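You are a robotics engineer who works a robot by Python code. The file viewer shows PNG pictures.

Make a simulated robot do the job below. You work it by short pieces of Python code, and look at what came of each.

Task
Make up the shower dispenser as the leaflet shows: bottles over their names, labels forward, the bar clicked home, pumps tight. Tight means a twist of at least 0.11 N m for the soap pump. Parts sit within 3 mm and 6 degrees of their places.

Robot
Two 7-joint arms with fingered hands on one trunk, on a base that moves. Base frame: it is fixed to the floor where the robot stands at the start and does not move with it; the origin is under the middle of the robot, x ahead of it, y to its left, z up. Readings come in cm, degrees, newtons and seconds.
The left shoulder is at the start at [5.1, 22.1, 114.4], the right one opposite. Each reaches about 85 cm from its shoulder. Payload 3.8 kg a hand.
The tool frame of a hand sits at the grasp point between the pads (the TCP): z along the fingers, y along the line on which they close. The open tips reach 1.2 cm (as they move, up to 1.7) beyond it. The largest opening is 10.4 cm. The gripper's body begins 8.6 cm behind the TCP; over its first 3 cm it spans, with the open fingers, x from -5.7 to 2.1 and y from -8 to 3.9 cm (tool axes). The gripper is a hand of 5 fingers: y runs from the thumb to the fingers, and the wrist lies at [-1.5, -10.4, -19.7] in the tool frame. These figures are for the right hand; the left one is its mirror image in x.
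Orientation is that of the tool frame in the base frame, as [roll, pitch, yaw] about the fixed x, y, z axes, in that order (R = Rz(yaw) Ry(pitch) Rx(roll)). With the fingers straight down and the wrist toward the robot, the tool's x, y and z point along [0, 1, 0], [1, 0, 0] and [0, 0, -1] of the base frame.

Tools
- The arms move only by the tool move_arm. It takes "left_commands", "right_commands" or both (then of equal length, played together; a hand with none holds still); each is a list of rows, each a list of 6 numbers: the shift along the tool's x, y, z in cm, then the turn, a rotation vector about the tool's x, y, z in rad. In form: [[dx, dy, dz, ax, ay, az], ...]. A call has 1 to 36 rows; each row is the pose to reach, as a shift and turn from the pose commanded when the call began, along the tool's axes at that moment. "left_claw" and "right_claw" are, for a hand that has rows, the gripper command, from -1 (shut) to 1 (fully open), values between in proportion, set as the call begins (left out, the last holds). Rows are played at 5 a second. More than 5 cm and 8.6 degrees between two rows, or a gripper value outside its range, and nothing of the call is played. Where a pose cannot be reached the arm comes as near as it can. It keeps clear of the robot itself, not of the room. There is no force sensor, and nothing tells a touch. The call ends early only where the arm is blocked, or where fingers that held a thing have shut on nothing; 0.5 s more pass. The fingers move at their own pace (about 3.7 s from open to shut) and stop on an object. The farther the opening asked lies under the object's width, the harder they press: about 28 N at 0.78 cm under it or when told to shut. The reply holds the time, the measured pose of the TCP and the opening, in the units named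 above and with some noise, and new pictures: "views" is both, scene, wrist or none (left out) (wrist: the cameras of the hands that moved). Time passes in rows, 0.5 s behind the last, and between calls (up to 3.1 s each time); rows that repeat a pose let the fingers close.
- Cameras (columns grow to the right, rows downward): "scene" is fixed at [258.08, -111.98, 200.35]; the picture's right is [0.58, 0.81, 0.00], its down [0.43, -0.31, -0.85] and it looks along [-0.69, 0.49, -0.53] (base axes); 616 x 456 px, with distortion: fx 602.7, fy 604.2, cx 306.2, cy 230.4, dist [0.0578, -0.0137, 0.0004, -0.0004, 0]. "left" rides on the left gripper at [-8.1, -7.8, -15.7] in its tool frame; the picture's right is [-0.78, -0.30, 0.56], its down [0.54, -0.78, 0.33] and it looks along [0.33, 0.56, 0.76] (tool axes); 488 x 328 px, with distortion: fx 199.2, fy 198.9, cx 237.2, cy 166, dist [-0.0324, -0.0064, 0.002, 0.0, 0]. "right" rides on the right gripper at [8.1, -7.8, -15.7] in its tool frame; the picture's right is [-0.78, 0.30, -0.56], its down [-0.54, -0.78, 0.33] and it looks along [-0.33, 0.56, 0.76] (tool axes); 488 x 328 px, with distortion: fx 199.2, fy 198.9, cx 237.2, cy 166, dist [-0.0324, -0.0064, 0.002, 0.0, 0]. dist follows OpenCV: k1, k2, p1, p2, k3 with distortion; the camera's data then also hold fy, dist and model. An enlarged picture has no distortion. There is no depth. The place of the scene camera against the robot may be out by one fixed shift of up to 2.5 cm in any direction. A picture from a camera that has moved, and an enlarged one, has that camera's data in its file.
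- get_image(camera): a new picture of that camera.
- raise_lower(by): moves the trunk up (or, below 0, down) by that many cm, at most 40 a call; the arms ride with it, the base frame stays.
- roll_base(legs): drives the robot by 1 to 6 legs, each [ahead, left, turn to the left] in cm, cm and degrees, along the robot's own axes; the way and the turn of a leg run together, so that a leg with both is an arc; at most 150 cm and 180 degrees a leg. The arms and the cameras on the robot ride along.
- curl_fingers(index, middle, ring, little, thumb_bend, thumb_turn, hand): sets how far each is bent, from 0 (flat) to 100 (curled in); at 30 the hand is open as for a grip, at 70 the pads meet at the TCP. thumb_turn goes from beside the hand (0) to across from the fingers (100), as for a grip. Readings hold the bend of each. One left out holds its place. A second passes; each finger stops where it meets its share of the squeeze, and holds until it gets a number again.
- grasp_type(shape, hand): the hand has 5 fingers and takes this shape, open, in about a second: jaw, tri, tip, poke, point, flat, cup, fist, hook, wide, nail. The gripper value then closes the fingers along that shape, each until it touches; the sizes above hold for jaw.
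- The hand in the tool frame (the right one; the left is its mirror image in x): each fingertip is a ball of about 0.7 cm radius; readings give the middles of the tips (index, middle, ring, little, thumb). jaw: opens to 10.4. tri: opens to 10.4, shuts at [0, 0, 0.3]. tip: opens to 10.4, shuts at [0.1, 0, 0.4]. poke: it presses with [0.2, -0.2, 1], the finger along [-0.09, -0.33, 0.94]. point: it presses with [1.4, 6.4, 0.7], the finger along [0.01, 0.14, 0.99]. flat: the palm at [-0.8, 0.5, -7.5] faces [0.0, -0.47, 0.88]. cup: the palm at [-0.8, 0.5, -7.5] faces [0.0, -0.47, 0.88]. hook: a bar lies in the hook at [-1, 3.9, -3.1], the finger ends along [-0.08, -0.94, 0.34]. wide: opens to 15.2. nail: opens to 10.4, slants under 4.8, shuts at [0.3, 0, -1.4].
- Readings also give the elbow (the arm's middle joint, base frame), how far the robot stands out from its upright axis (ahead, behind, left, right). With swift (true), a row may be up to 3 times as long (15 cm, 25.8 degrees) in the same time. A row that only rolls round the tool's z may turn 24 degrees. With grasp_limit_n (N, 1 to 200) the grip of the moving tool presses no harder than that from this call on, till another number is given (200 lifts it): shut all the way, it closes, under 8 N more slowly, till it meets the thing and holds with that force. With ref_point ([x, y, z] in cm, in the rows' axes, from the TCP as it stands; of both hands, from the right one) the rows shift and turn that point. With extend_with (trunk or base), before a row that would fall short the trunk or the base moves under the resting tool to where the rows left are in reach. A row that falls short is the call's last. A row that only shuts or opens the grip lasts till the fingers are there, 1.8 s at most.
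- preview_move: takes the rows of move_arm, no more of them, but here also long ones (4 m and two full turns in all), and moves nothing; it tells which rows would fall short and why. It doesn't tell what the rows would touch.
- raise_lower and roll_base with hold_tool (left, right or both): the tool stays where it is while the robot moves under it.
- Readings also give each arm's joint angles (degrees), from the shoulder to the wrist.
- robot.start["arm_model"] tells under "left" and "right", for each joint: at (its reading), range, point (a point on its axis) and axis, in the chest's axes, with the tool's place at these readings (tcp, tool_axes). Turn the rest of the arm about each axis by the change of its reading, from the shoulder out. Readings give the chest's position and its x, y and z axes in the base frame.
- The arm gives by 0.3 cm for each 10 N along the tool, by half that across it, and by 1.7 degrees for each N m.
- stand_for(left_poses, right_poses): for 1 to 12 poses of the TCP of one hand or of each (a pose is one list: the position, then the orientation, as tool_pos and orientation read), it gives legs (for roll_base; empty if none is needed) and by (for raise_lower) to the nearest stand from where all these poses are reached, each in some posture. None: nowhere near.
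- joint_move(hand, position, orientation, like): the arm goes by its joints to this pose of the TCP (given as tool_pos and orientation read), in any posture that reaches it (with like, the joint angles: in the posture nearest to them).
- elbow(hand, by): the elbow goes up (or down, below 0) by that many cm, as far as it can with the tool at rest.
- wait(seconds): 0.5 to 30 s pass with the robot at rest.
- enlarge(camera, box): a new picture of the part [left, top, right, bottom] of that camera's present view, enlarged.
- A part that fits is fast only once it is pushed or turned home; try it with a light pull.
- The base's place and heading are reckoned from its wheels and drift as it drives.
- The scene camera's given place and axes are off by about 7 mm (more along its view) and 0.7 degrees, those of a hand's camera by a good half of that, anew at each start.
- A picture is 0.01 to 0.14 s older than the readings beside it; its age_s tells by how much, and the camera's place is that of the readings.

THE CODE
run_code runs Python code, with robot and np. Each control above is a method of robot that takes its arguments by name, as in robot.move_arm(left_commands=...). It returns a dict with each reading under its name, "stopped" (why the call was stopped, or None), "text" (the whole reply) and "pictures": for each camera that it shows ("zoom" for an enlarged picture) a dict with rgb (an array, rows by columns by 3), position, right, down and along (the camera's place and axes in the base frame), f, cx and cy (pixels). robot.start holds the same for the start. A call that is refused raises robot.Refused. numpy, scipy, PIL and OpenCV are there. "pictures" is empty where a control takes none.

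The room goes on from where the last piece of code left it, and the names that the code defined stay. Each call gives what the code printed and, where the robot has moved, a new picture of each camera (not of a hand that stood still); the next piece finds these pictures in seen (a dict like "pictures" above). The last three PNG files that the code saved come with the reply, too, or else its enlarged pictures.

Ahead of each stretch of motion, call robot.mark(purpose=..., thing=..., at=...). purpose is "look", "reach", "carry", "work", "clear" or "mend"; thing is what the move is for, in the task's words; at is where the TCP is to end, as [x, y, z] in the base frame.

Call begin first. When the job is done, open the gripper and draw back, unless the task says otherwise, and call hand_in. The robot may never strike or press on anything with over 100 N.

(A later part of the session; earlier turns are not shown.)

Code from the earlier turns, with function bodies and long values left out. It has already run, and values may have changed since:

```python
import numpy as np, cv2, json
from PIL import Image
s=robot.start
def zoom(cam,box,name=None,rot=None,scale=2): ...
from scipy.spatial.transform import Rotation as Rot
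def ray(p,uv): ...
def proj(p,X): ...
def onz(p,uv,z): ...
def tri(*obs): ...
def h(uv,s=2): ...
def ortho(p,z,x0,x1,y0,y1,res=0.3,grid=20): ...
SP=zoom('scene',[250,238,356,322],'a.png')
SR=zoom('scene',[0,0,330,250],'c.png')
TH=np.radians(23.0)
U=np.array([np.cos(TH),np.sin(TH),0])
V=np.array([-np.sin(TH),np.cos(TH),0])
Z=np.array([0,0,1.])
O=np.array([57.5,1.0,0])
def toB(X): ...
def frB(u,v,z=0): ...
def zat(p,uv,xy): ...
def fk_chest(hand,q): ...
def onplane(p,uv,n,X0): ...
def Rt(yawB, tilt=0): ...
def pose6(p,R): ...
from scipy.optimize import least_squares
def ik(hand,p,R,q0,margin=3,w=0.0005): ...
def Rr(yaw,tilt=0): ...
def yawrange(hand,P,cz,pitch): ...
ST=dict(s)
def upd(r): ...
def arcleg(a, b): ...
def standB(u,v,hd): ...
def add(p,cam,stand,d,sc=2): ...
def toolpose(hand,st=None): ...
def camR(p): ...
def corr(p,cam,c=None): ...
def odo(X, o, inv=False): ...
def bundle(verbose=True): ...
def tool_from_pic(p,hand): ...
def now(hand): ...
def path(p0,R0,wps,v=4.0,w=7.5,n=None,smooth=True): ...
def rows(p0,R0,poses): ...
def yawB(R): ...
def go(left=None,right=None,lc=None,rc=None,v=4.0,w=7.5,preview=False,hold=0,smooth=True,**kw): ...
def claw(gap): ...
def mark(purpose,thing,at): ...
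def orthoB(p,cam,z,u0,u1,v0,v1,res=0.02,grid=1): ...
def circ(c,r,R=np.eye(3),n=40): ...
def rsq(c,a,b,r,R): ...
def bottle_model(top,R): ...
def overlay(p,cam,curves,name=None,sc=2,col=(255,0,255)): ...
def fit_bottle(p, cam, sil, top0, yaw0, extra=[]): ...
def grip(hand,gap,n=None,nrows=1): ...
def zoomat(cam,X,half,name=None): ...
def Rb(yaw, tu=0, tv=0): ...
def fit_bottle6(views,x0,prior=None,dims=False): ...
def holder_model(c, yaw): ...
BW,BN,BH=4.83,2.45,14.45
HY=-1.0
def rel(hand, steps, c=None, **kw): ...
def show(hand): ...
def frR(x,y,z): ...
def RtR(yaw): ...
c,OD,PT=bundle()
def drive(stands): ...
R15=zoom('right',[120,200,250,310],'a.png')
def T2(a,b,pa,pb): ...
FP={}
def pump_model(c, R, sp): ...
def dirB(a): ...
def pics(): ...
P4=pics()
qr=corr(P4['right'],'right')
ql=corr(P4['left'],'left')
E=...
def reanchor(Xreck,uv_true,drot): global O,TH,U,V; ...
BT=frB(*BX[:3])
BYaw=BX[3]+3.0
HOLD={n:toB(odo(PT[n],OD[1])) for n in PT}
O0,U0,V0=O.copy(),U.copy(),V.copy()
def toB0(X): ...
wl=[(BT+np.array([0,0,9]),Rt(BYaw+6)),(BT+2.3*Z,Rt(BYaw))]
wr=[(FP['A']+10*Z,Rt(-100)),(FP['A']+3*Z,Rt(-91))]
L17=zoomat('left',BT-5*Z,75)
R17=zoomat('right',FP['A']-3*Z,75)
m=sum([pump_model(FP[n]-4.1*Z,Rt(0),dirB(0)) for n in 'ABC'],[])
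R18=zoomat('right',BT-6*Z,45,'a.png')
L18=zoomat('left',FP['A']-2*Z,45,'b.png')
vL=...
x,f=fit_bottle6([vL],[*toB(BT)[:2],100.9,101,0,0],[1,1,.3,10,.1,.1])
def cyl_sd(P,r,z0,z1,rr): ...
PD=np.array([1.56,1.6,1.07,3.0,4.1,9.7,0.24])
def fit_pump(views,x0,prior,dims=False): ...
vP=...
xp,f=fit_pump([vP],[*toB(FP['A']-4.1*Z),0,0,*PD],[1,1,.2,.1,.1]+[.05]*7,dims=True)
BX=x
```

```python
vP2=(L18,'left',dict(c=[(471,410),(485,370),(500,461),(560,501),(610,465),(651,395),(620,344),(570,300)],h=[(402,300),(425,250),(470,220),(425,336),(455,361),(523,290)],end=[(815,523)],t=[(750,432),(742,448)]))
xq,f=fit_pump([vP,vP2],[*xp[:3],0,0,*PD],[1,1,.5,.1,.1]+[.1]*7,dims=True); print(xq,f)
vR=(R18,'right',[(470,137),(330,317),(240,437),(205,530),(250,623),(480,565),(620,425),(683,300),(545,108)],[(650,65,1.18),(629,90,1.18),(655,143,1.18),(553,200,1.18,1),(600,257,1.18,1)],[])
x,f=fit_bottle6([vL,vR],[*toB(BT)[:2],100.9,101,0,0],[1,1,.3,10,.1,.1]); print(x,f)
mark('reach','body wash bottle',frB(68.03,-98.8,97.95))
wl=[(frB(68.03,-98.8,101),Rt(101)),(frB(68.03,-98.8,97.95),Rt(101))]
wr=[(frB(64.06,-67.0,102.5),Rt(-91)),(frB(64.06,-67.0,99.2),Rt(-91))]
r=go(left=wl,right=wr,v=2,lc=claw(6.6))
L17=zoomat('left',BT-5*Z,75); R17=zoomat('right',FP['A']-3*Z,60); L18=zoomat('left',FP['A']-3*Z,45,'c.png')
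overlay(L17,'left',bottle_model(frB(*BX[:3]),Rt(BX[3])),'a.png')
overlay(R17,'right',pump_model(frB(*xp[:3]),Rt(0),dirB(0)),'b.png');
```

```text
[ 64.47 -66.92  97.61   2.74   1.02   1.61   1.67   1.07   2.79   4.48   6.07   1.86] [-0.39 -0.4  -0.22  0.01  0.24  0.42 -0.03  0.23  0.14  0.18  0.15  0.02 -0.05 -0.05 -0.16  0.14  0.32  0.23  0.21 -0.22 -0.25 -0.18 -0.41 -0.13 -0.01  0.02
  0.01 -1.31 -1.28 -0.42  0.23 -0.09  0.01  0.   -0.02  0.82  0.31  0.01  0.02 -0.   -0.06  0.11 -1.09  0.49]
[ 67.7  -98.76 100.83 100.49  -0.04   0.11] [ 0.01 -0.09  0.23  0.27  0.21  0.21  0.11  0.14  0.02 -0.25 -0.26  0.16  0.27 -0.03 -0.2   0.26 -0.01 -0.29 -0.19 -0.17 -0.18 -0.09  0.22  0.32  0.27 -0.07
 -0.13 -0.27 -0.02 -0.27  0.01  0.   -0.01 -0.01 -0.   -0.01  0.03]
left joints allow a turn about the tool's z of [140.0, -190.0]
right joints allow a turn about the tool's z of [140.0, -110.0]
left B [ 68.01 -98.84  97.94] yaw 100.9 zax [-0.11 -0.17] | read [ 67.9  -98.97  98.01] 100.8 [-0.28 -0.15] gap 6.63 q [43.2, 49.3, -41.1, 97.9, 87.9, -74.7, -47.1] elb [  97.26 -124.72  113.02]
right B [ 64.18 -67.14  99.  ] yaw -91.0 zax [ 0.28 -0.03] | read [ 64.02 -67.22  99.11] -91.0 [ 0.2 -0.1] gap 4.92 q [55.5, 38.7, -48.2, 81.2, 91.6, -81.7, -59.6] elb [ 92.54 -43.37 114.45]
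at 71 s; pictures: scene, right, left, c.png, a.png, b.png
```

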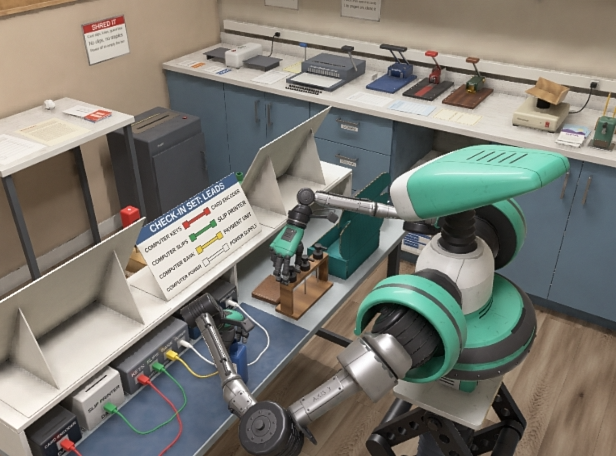

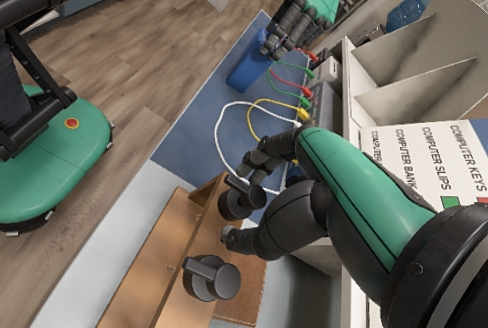

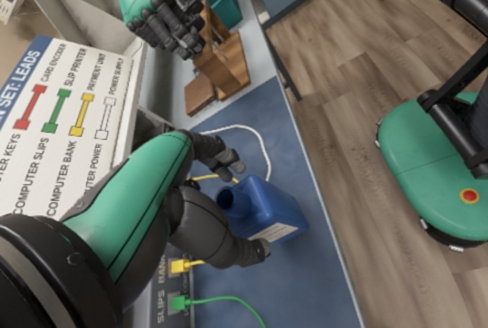

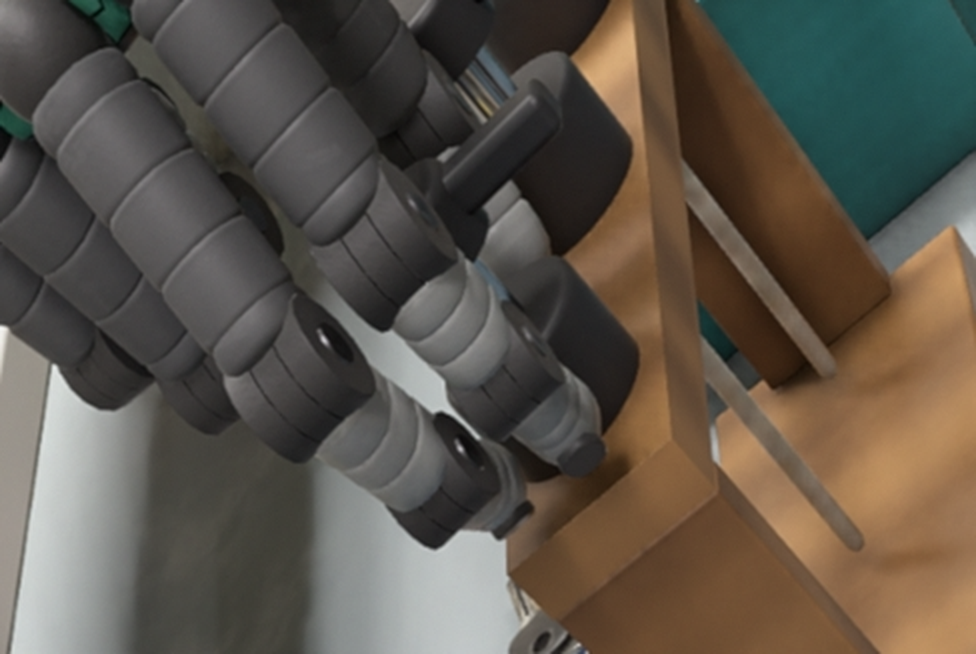

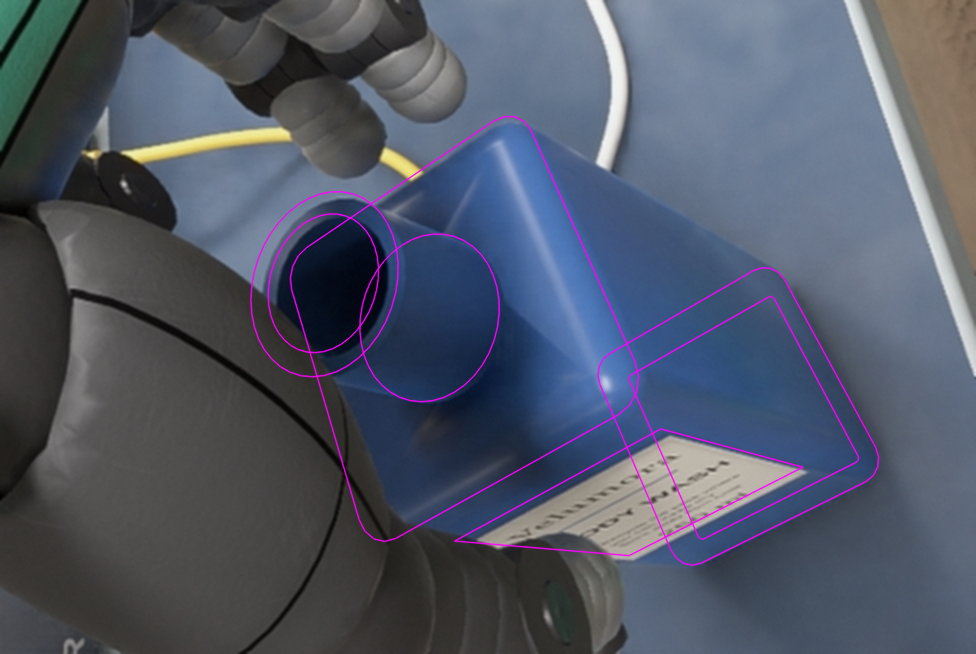

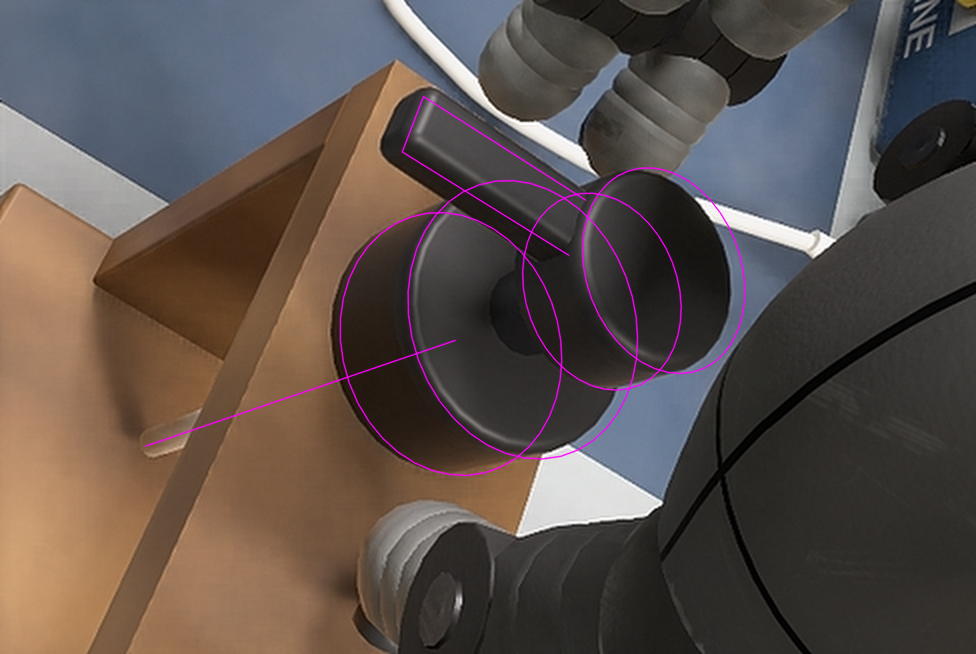

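```python
r=upd(robot.move_arm(left_commands=[[0.]*6],right_commands=[[0.]*6],left_claw=-1,right_claw=-1,grasp_limit_n=12))
for k in ('left','right'): show(k); print(ST[k+'_fingertips'])
L17=zoomat('left',BT-5*Z,75); R19=zoomat('right',FP['A']-3*Z,60); L18=zoomat('left',FP['A']-3*Z,45,'c.png')
overlay(L17,'left',bottle_model(frB(*BX[:3]),Rt(BX[3])),'a.png')
overlay(R19,'right',pump_model(frB(*xp[:3]),Rt(0),dirB(0)),'b.png');
```

```text
left B [ 68.   -98.85  97.96] yaw 100.9 zax [-0.1 -0.2] | read [ 67.88 -98.97  98.02] 100.8 [-0.18 -0.14] gap 4.31 q [43.2, 49.3, -41.1, 97.9, 87.9, -74.8, -47.1] elb [  97.26 -124.72  113.02]
[[-0.81, 2.7, 0.37], [0.73, 2.74, 0.45], [2.47, -0.65, -5.94], [3.64, -0.81, -6.59], [-0.02, -3.26, 0.38]]
right B [ 64.06 -67.01  98.87] yaw -91.0 zax [ 0.33 -0.09] | read [ 64.15 -66.96  98.96] -91.0 [ 0.2 -0.1] gap 2.58 q [55.4, 38.9, -48.2, 81.4, 91.7, -81.7, -59.6] elb [ 92.5  -43.19 114.12]
[[0.94, 1.79, 0.34], [-0.91, 1.84, 0.29], [-2.41, -0.65, -6.04], [-3.52, -0.74, -6.66], [0.02, -2.07, 0.33]]
at 73 s; pictures: scene, right, left, c.png, a.png, b.png
```

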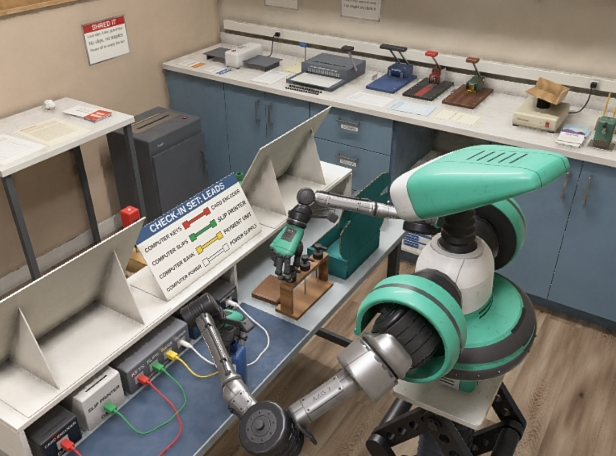

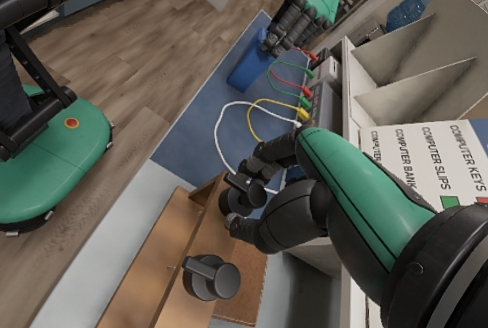

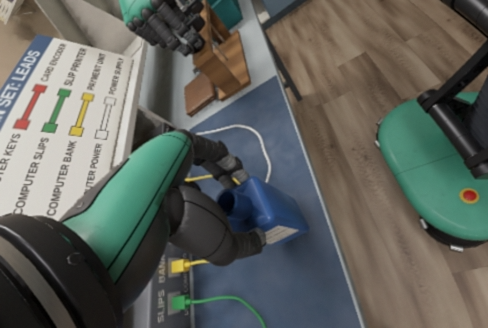

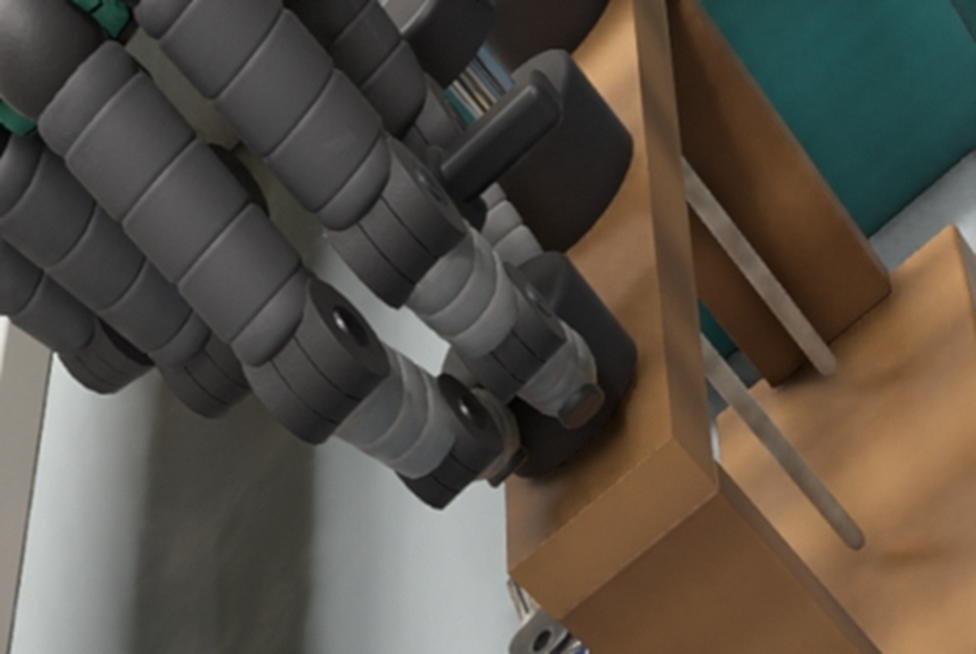

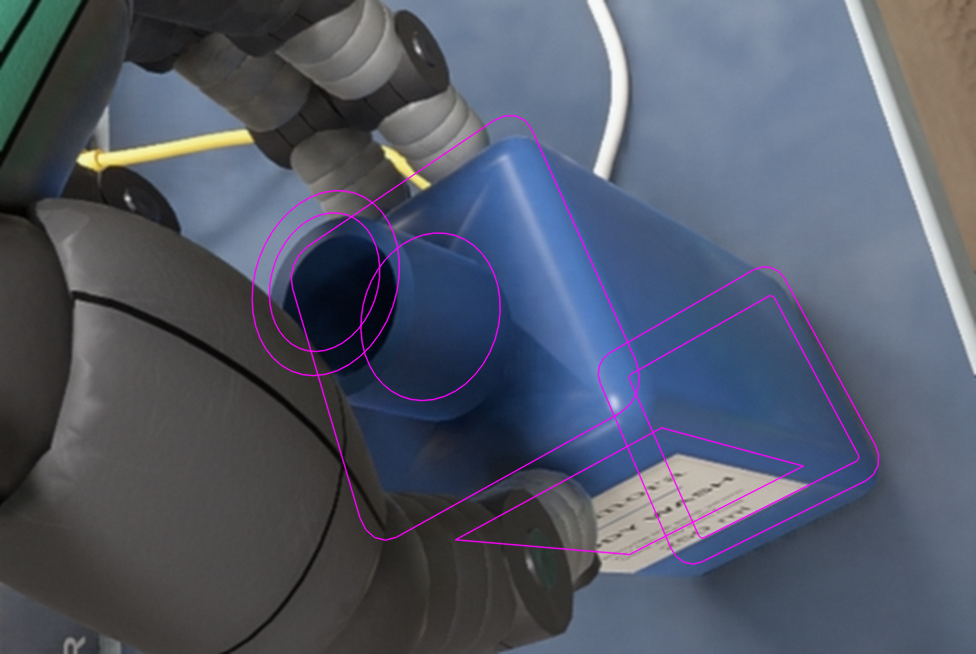

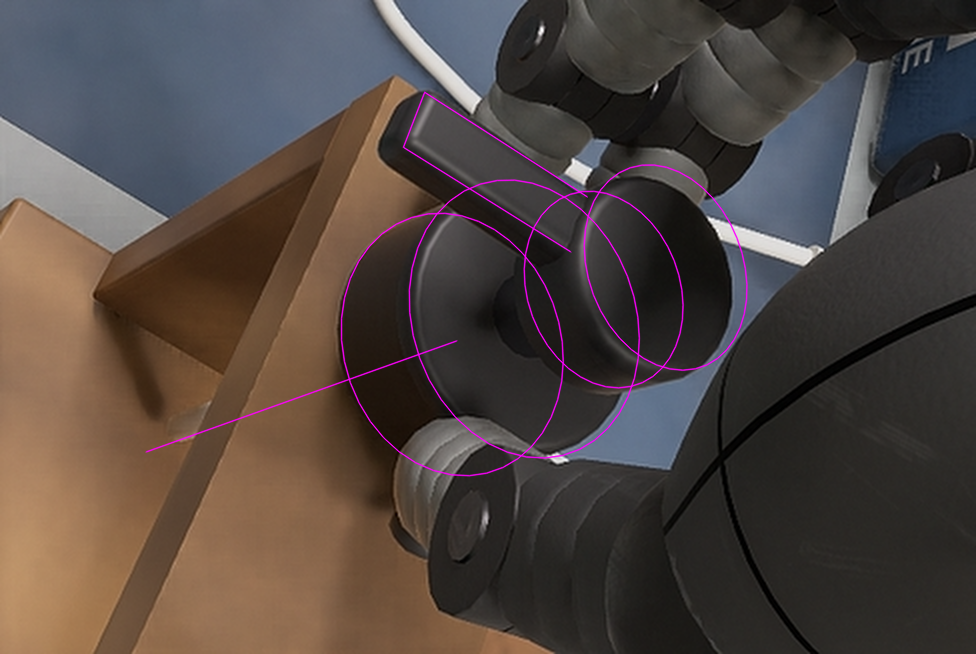

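```python
v0=(R17,'right',dict(c=[(332,320),(350,260),(365,418),(440,471),(520,461),(595,423),(410,217)],h=[(650,170),(731,280),(700,354),(715,220),(620,387)],end=[(148,443)]))
xq,f=fit_pump([v0],[64.06,-67,97.8,0,0,*PD],[1,1,.1,.1,.1]+[.05]*7,dims=True); print(xq,f)
PD=xq[5:]
v1=(R19,'right',dict(c=[(337,320),(357,258),(370,420),(415,217),(595,425)],h=[(650,176),(733,290),(700,366),(717,228),(620,396)],end=[(175,428)]))
xq,f=fit_pump([v1],[64.06,-67,97.8,0,0],[1,1,.1,10,10]); print(xq,f)
```

```text
[ 64.06 -67.08  97.75  -0.09  -0.02   1.61   1.6    1.08   3.     4.14   9.65   0.24] [ 0.05  0.03 -0.    0.01  0.   -0.   -0.06  0.01  0.   -0.04  0.03  0.01  0.03  0.03 -0.02 -0.   -0.   -0.01 -0.03 -0.    0.03 -0.    0.   -0.    0.02 -0.03
  0.  ]
[ 64.03 -67.09  97.84  -1.6   -2.97] [ 0.03  0.02 -0.01 -0.06 -0.05  0.01  0.02 -0.01  0.03  0.03  0.    0.01 -0.   -0.   -0.    0.01 -0.   -0.01]
at 73 s; pictures: none, as the robot has not moved
```

```python
def tiltR(R,tu,tv): return Rot.from_rotvec(np.radians(-tu*V+tv*U)).as_matrix()@R
def play(left=None,right=None,lc=None,rc=None,cur=None,**kw):
    a={}
    for k,ps in (('left',left),('right',right)):
        if ps is not None: a[k+'_commands']=rows(*now(k),ps)
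    if lc is not None: a['left_claw']=float(lc)
    if rc is not None: a['right_claw']=float(rc)
    r=upd(robot.move_arm(**a,**kw))
    for k in r:
        if k not in s: print(k,r[k])
    for k in ('left','right'):
        if k+'_commands' in a: show(k)
    return r
pr,Rr0=now('right'); pl,Rl0=now('left')
zs=[0.4,1.2,2.6,4.5,6.6,8.8,11.2,13.8]
Rr1=tiltR(Rr0,1.6,3.0)
rr=[(pr+z*Z,tiltR(Rr0,1.6*min(1,z/1.2),3.0*min(1,z/1.2))) for z in zs]; ll=[(pl+z*Z,Rl0) for z in zs]
rr+=path(*rr[-1],[(frR(51,-14,131),RtR(25))],n=11); ll+=path(*ll[-1],[(frR(51,14,131),RtR(-25))],n=11)
mark('carry','body wash bottle',ll[-1][0])
r=play(left=ll,right=rr,views='both'); print(ST['stands out'])
p,R=now('right'); R20=zoomat('right',p-1*Z,60,'a.png'); L20=zoomat('left',p-3*Z,60,'b.png'); S20=zoom('scene',[240,130,400,320],'c.png')
```

```text
left joints allow a turn about the tool's z of [90.0, -130.0]
right joints allow a turn about the tool's z of [130.0, -90.0]
left B [ 63.68 -96.04 131.16] yaw 154.8 zax [-0.23  0.2 ] | read [ 63.71 -96.22 131.1 ] 154.8 [-0.18  0.09] gap 4.25 q [88.2, 36.6, -42.5, 94.5, 71.1, -101.8, 22.4] elb [  87.95 -119.76  127.89]
right B [ 64.2  -68.32 131.21] yaw -155.2 zax [-0.06 -0.1 ] | read [ 64.22 -68.27 131.34] -155.2 [-0.09 -0.04] gap 2.34 q [90.7, 36.9, -46.1, 94.5, 73.3, -100.1, 23.8] elb [ 88.34 -43.94 128.48]
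[57.3, 36.7, 46.0, 46.0]
at 77 s; pictures: scene, right, left, a.png, b.png, c.png
```

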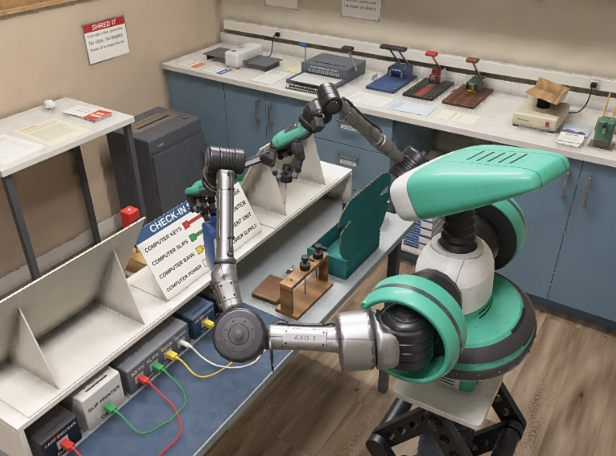

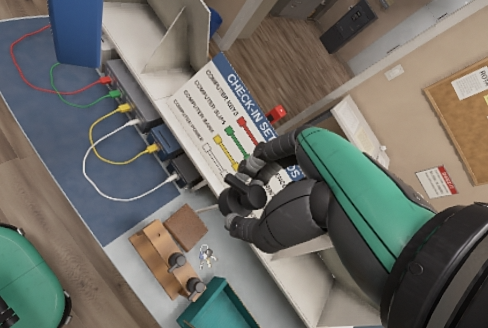

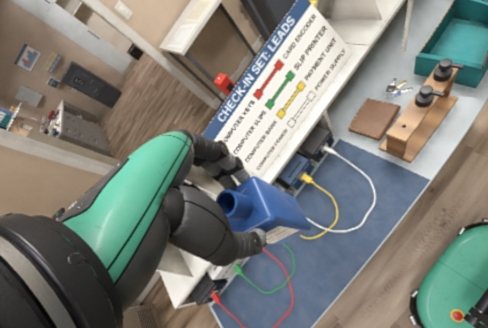

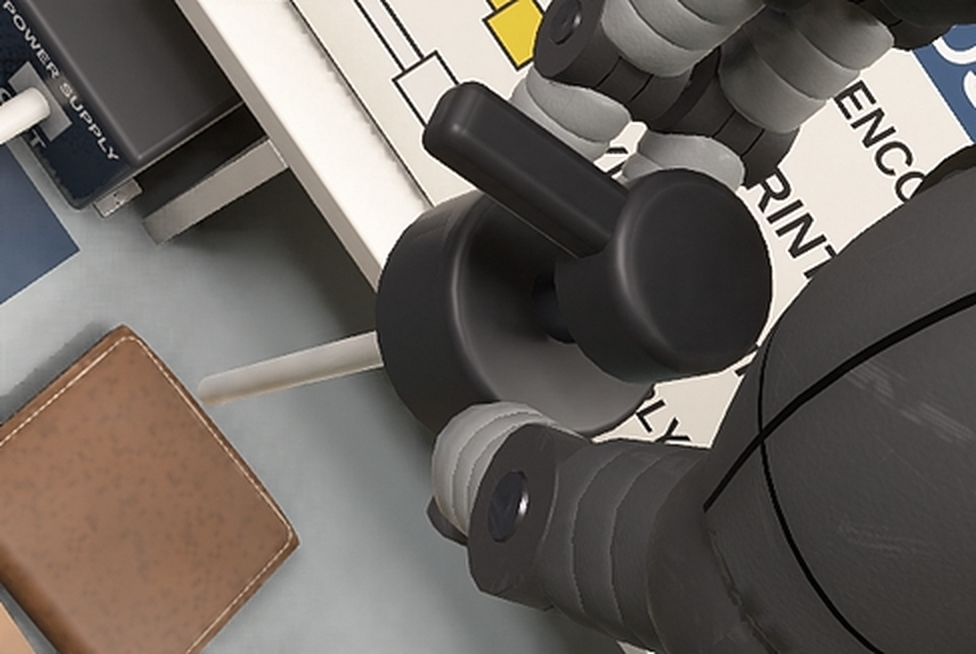

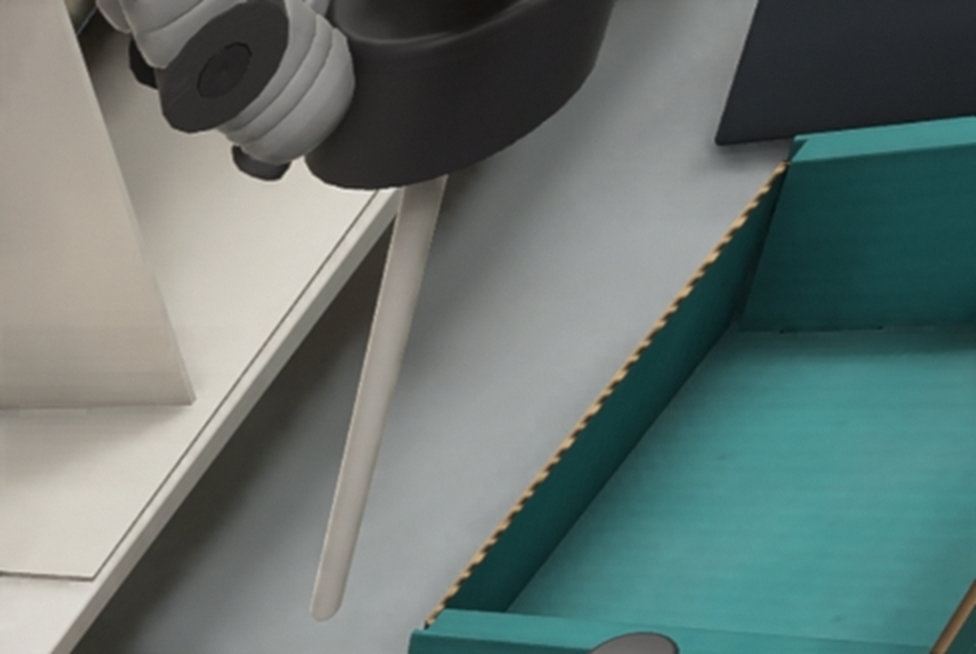

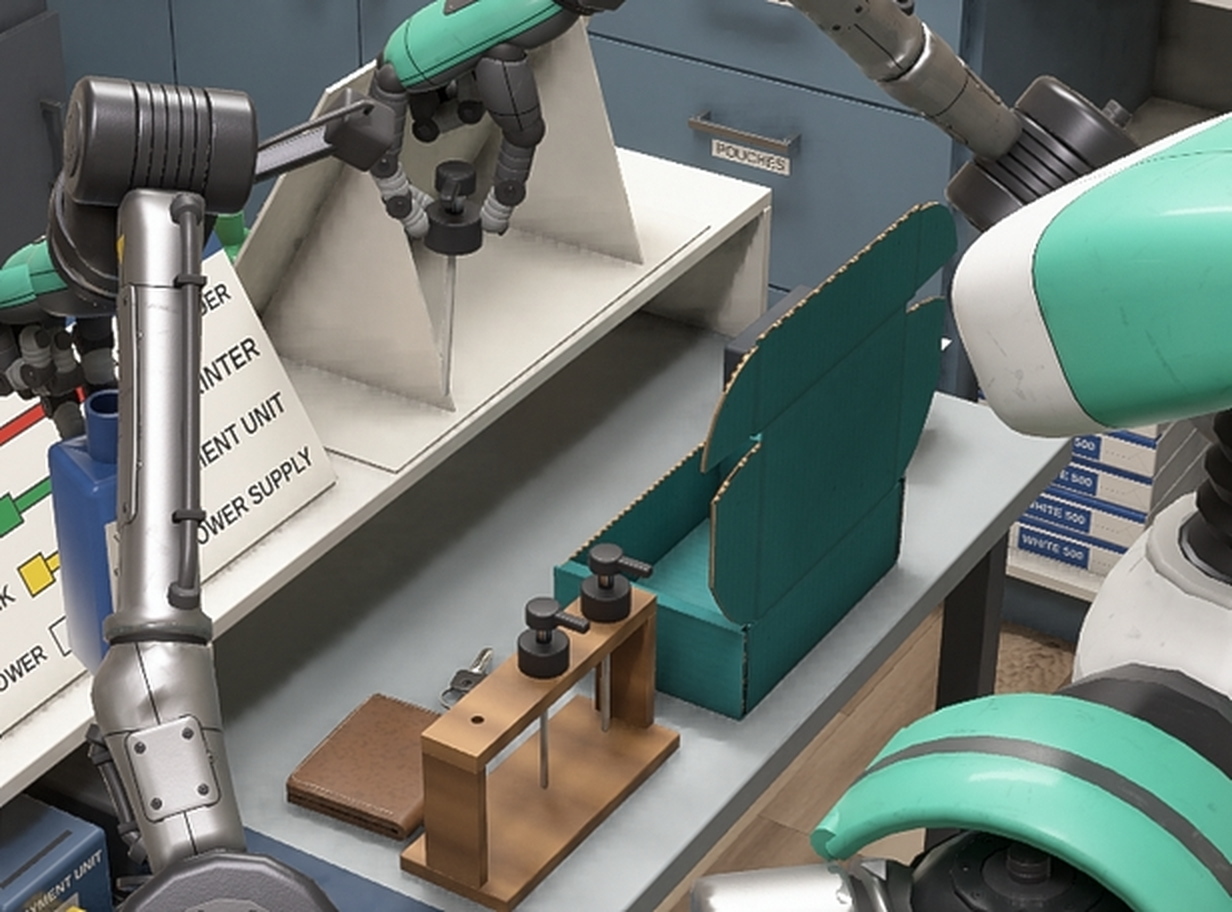

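```python
def drive(stands):
    cur=tuple(ST['robot x, y, heading']); legs=[]
    for st in stands:
        b=standB(*st[:3]); dh=(b[2]-cur[2]+180)%360-180
        if len(st)>3 and dh*st[3]<0: dh+=360*st[3]
        b=(b[0],b[1],cur[2]+dh)
        legs.append(arcleg(cur,b)); cur=b
    print(np.array(legs))
    r=upd(robot.roll_base(legs=legs)); x=ST['robot x, y, heading']; print('at',toB(x)[:2],x[2]-np.degrees(TH),ST['stands out'],ST['time_s'],ST['left_finger_gap'],ST['right_finger_gap']); return r
v1=(R20,'right',dict(c=[(376,312),(395,250),(410,412),(450,200),(640,408)],h=[(685,168),(773,280),(740,360),(757,220),(640,381)],end=[(205,391)],t=[(360,335),(365,371)]))
p,R=now('right')
xq,f=fit_pump([v1],[*toB(p-1.1*Z),0,0],[1,1,.1,10,10]); print(xq,f); print(R.T@(frB(*xq[:3])-p),R.T@Rb(0,*xq[3:5])[:,2]*57.3,ST['right_fingertips'])
mark('carry','body wash bottle',frB(15.7,-41.5,99))
r=drive([(113,42,180),(-35,42,180)])
```

```text
[ 64.1  -68.36 130.13  -3.87  -1.59] [ 0.03 -0.02  0.04 -0.05  0.    0.01  0.01 -0.01  0.02 -0.04  0.01  0.02 -0.    0.01  0.02 -0.   -0.    0.   -0.01 -0.  ]
[-0.01  0.1   1.08] [-0.24  4.09 57.15] [[0.89, 1.83, 0.41], [-0.9, 1.82, 0.43], [-2.5, -0.39, -6.63], [-3.68, -0.49, -7.14], [0.12, -2.15, 0.28]]
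[[   2.01 -124.27    0.1 ]
 [ 148.     -0.      0.  ]]
at [-35.57  46.63] -182.4 [57.3, 34.9, 46.0, 46.0] 96.3 4.34 2.25
at 96 s; pictures: scene, right, left
```

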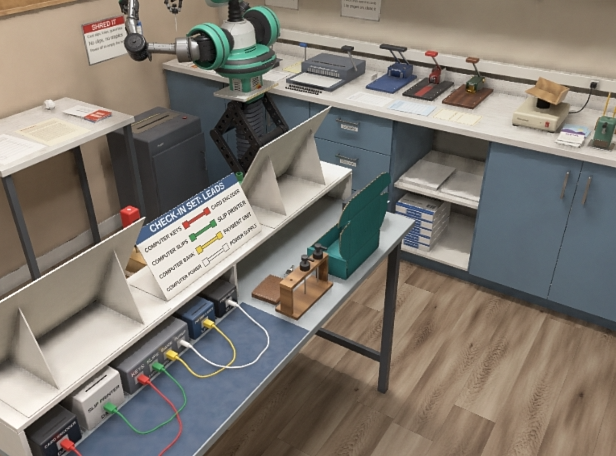

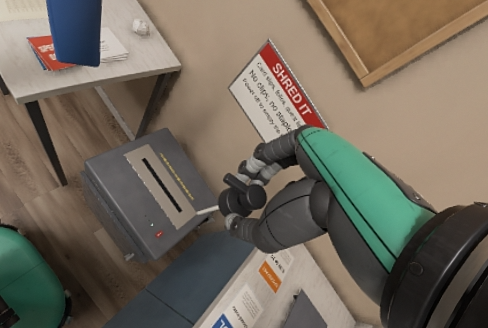

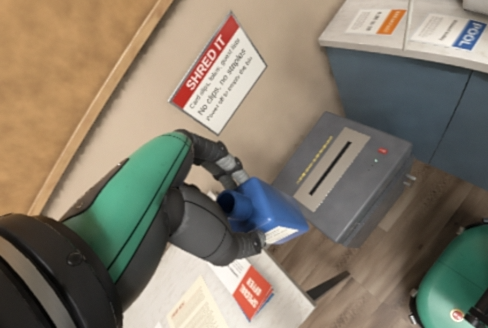

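```python
P5=pics(); qr=corr(P5['right'],'right'); ql=corr(P5['left'],'left')
X,e=tri((qr,(17,97)),(ql,(315,302))); print('table corner',toB(X),e,'scene says',toB0(onz(SR,h((498,425)),X[2])))
print('counter',[toB(onz(ql,uv,90)) for uv in [(320,38),(400,47),(487,62)]])
X2,e=tri((qr,(83,163)),(ql,(337,243))); print('shredder',toB(X2),e)
p,R=now('right'); R21=zoomat('right',p-1*Z,60,'a.png'); print(ST['right_fingertips'],ST['right_bend'])
```

```text
table corner [-80.77  20.26  94.17] [0.02, 0.02] scene says [-73.12   8.73  94.17]
counter [array([-125.96,   92.23,   90.  ]), array([-98.33,  90.48,  90.  ]), array([-77.98,  89.42,  90.  ])]
shredder [-87.25  31.93  70.1 ] [0.07, 0.07]
[[0.89, 1.83, 0.41], [-0.9, 1.82, 0.43], [-2.5, -0.39, -6.63], [-3.68, -0.49, -7.14], [-0.02, -2.11, 0.3]] [61.0, 62.0, 100.0, 100.0, 61.0, 100.0]
at 96 s; pictures: a.png
```

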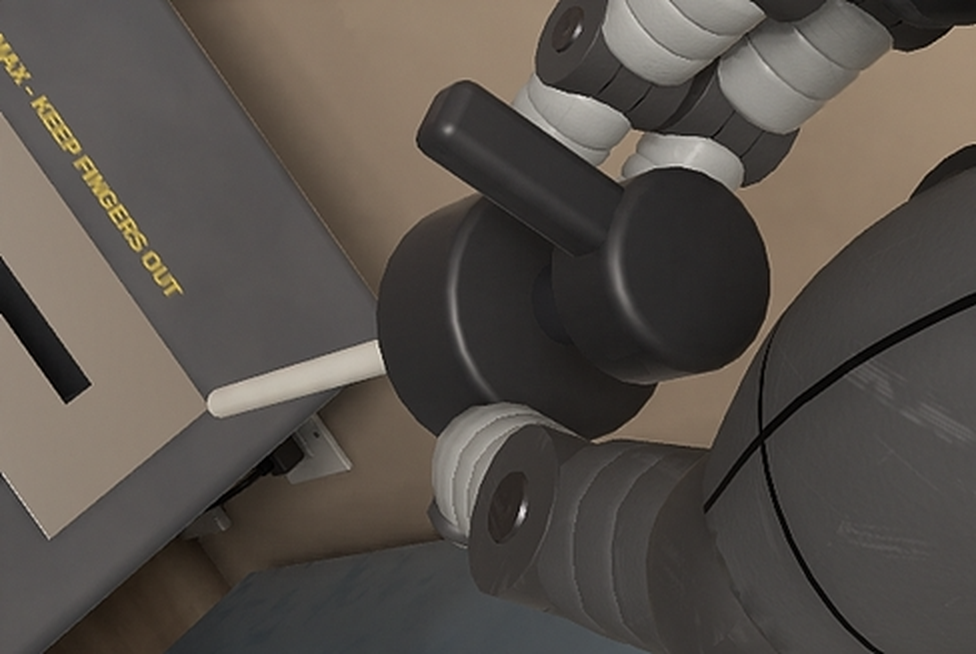

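```python
x=ST['robot x, y, heading']; reanchor(x,(-32,40.5),-3.3)
r=drive([(-33,28,-0.6,1)])
P6=pics()
Image.fromarray(np.hstack([orthoB(P6['right'],'right',86.3,-30,80,-60,100,0.25,10),orthoB(P6['left'],'left',86.3,-30,80,-60,100,0.25,10)])).save('a.png')
```

```text
robot in bench frame [-32.   40.5] -179.1
[[ 19.47  -1.61 178.5 ]]
at [-32.87  28.21] 0.0 [57.3, 37.6, 45.9, 46.0] 103.9 4.24 2.25
at 104 s; pictures: scene, right, left, a.png
```

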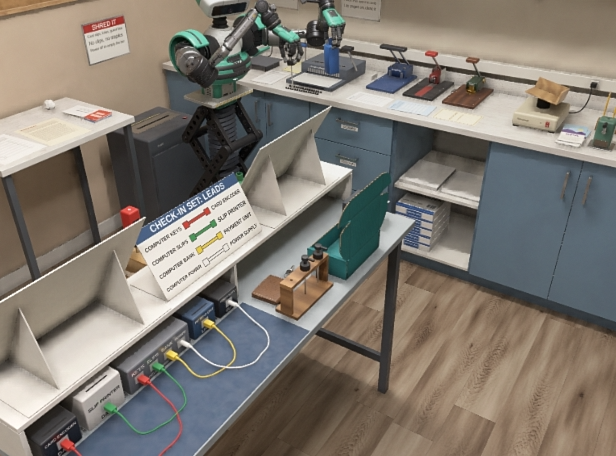

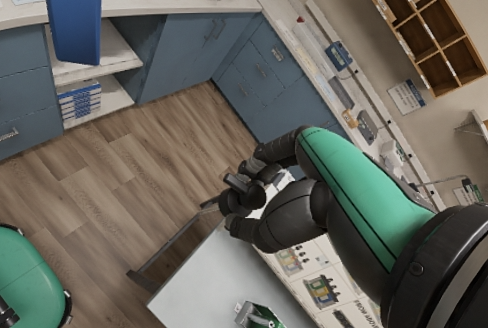

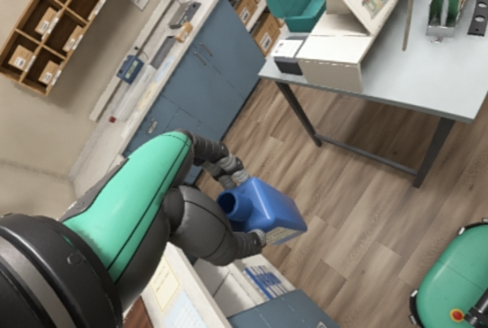

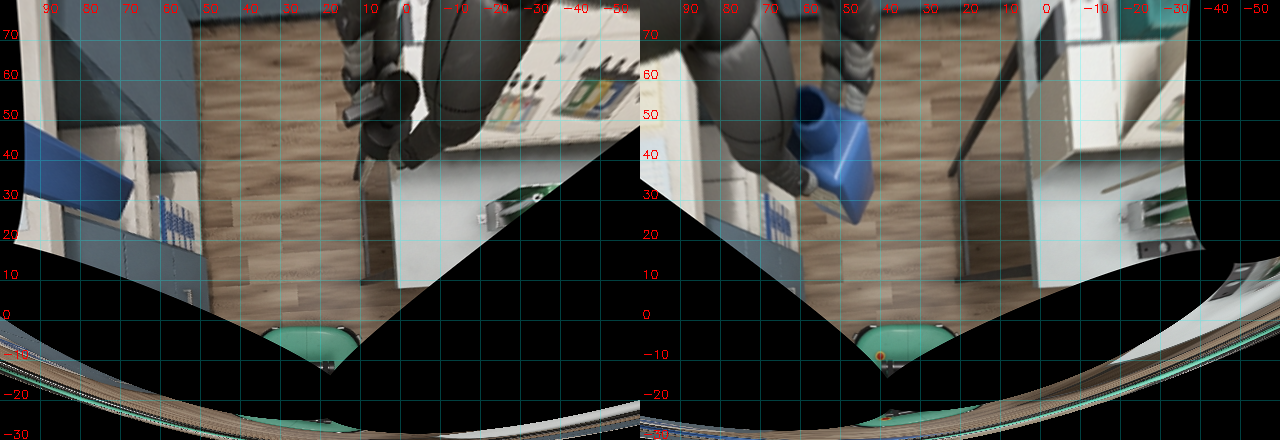

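```python
reanchor(frB(25.2,-20.3),(15.95,-21.5),2.1)
mark('carry','body wash bottle',frB(15.7,-41.5,99))
r=drive([(-31,-33,-0.5)])
R22=zoomat('right',frB(13,-35,92),62,'a.png'); L22=zoomat('left',frB(13,-35,92),70,'b.png')
```

```text
robot in bench frame [-40.3   29.11] -2.099999999999998
[[ 10.71 -61.88   1.6 ]]
at [-31.24 -31.95] -1.5999999999999979 [57.3, 37.2, 45.9, 46.1] 108.0 4.24 2.26
at 108 s; pictures: scene, right, left, a.png, b.png
```

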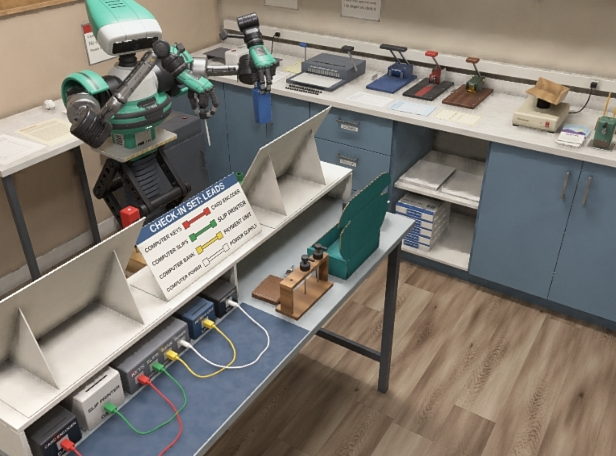

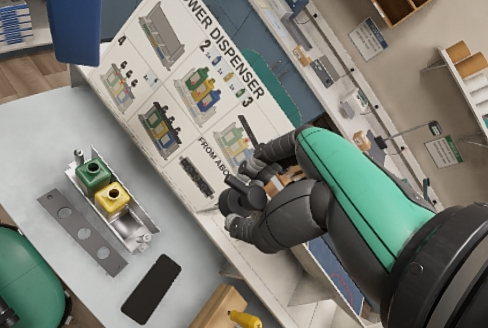

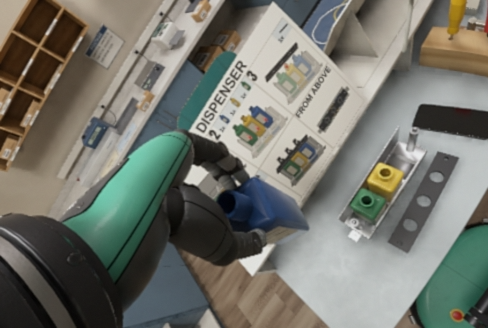

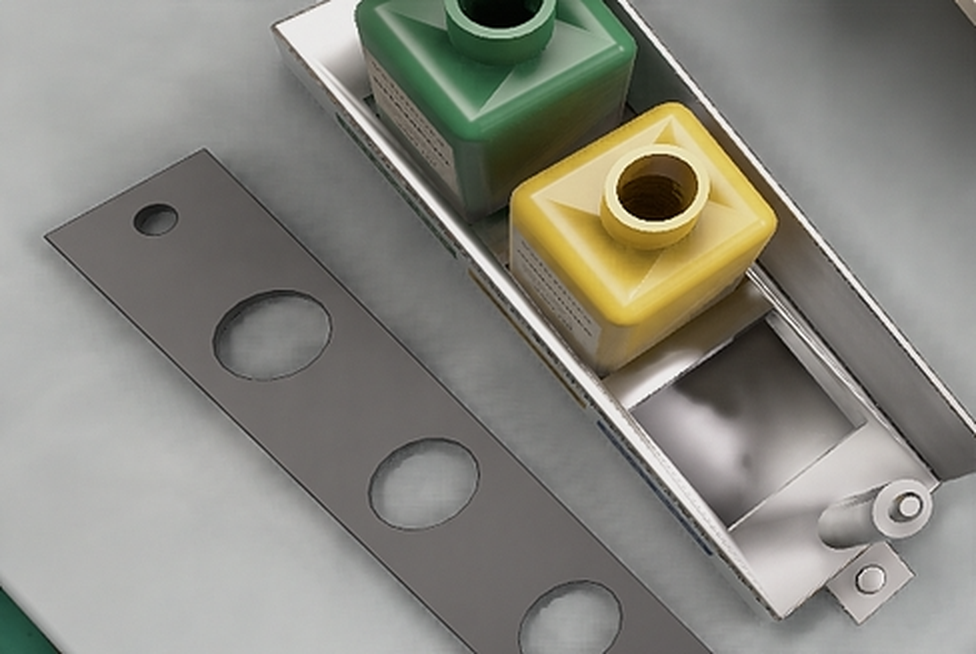

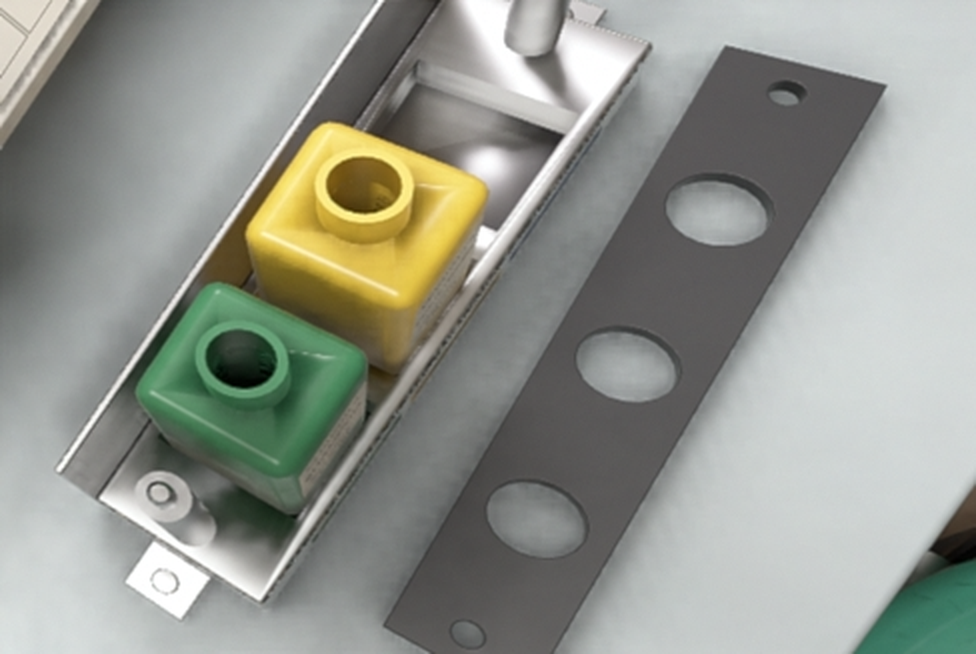

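```python
dR=dict(pinR=(909,506),postR=(902,511),hFL=(272,26),hFR=(780,619),bFL=(206,149),bNL=(45,236),h1=(156,219),h2=(272,335),h3=(424,484),yIn=(657,188))
dL=dict(pinL=(159,491),postL=(164,497),hFL=(263,602),hFR=(652,43),hBL=(99,499),backL=(57,470),bFL=(384,625),bFR=(724,45),bNR=(887,85),h1=(468,635),h2=(538,519),h3=(629,364),h4=(720,209),h5=(787,93),gIn=(241,358),yIn=(364,185),rivL=(164,580))
def anchor(views):
    A=[];B=[]
    for p,cam,d in views:
        q=corr(p,cam); a=[toB(onz(q,h(uv),HOLD[n][2]))[:2] for n,uv in d.items()]; b=[HOLD[n][:2] for n in d]; print(cam,np.mean(a,0)-np.mean(b,0)); A+=a;B+=b
    A=np.array(A);B=np.array(B); a=A-A.mean(0); b=B-B.mean(0)
    ang=np.degrees(np.arctan2((b[:,0]*a[:,1]-b[:,1]*a[:,0]).sum(),(a*b).sum())); print('rot',ang)
    reanchor(frB(*A.mean(0)),B.mean(0),ang)
anchor([(R22,'right',dR),(L22,'left',dL)])
def pnp(p,cam,d,verbose=True):
    # returns a picture dict whose pose is corrected so that it agrees with the holder's points
    p0,R0=tool_from_pic(p,cam)
    def mk(x):
        D=Rot.from_rotvec(x[3:],degrees=True).as_matrix(); q=dict(p); q['position']=p0+x[:3]+D@(p['position']-p0)
        for k in ('right','down','along'): q[k]=D@p[k]
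        return q
    def res(x):
        q=corr(mk(x),cam); r=[]
        for n,uv in d.items():
            o,dd=ray(q,h(uv)); w=frB(*HOLD[n])-o; r+=list((w-dd*(w@dd))/0.03)
        return np.r_[r,x/np.array([.25,.25,.25,.25,.25,.25])]
    so=least_squares(res,np.zeros(6),loss='soft_l1',f_scale=2); q=mk(so.x)
    if verbose:
        pp,RR=tool_from_pic(q,cam); print('pnp',cam,'shift',np.array([so.x[:3]@U,so.x[:3]@V,so.x[2]]),so.x[3:],'rms',0.03*np.sqrt(np.mean(so.fun[:-6]**2)*1.5),'tcp',toB(pp),yawB(RR))
    return q
Rq=pnp(R22,'right',dR); Lq=pnp(L22,'left',dL)
HC=frB(15.84,-35.13,89.53)
p,R=now('left'); L23=zoomat('left',p-5*Z,62,'a.png')
```

```text
right [ 0.53 -0.3 ]
left [ 0.27 -0.39]
rot 2.107235064520555
robot in bench frame [-31.52 -29.99] -3.707235064520553
pnp right shift [-0.08 -0.06 -0.16] [-0.05  0.07 -0.06] rms 0.02783515134235548 tcp [ 17.96 -46.46 131.15] 21.75223630269791
pnp left shift [-0.06  0.1   0.11] [ 0.02 -0.2  -0.01] rms 0.026471038003529023 tcp [ 20.02 -18.52 131.15] -28.293359167438396
at 108 s; pictures: a.png
```

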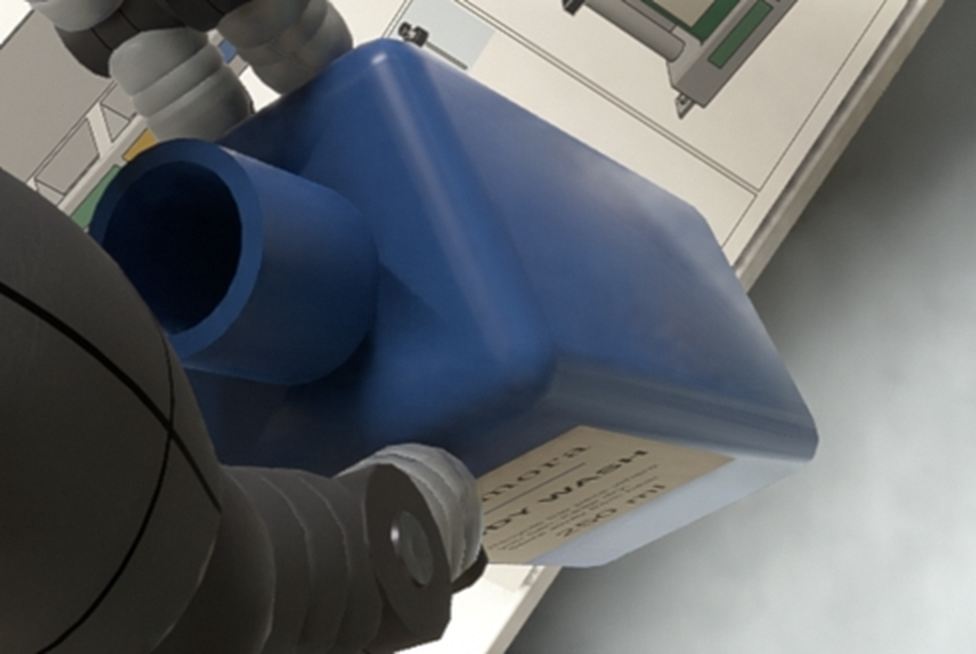

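```python
vL=(L23,'left',[(350,52),(250,119),(420,47),(560,130),(680,198),(735,277),(800,395),(770,484),(650,545)],[(190,138,1.18),(100,195,1.18),(262,230,1.18),(230,325,1.18),(380,270,1.18,1),(320,378,1.18,1)],[])
p,R=tool_from_pic(L23,'left')
x,f=fit_bottle6([vL],[*toB(p+2.95*Z),yawB(R),0,0],[1,1,.15,3,3,3]); print(x,f)
BIN=(R.T@(frB(*x[:3])+Rb(*x[3:6])[:,2]*BH-p),R.T@Rb(*x[3:6])); print(BIN[0],Rot.from_matrix(BIN[1]).as_rotvec(degrees=True))
def tool_for(X,Robj,IN): R=Robj@IN[1].T; return (X-R@IN[0],R)
PK=[HC+k*6.39*dirB(90+HY) for k in (1,0,-1)]; print([toB(a) for a in PK])
wl=[tool_for(PK[2]-1.5*U+5*V+22*Z,Rt(-8),BIN),tool_for(PK[2]-1.2*U+15*Z,Rt(HY),BIN),tool_for(PK[2]-0.8*U+7*Z,Rt(HY),BIN),tool_for(PK[2]-0.1*U+0.7*Z,Rt(HY),BIN)]
wr=[(frB(14,-62,129),Rt(25)),(frB(13,-64,126),Rt(30))]
pl=path(*now('left'),wl,v=3); pr=path(*now('right'),wr,n=8); pr+=[pr[-1]]*(len(pl)-8)
mark('carry','body wash bottle',wl[-1][0]-3*Z)
r=play(left=pl,right=pr)
L10=zoomat('left',PK[2]+4*Z,80,'a.png'); R10=zoomat('right',PK[2]+3*Z,50,'b.png')
Image.fromarray(np.hstack([orthoB(L10,'left',89.53,11,20,-49,-37,0.015),orthoB(R10,'right',89.53,11,20,-49,-37,0.015)])).save('c.png')
```

```text
[ 19.66 -18.48 133.91 -28.62   1.58  -0.1 ] [-0.02 -0.04  0.03  0.01  0.04 -0.04 -0.01 -0.02  0.03 -0.   -0.   -0.02 -0.01  0.   -0.01 -0.01  0.   -0.02 -0.    0.02 -0.  ]
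[ 0.1  -0.1  11.58] [-1.29  0.7   0.34]
[array([ 15.95, -28.74,  89.53]), array([ 15.84, -35.13,  89.53]), array([ 15.73, -41.52,  89.53])]
left joints allow a turn about the tool's z of [150.0, -80.0]
right joints allow a turn about the tool's z of [160.0, -70.0]
left B [ 16.11 -41.34 101.81] yaw -0.9 zax [-1.11 -0.8 ] | read [ 16.07 -41.52 101.94] -0.9 [-1.11 -0.78] gap 4.24 q [82.4, 11.2, -88.4, 93.7, 44.7, -86.7, 86.2] elb [  0.83  -7.   122.09]
right B [ 12.91 -63.8  126.04] yaw 29.8 zax [ 0.06 -0.13] | read [ 12.92 -63.98 126.11] 29.9 [ 0.05 -0.09] gap 2.22 q [71.7, 65.5, -31.5, 100.6, 90.0, -93.6, -2.7] elb [-18.92 -78.91 124.67]
at 112 s; pictures: scene, right, left, a.png, b.png, c.png
```

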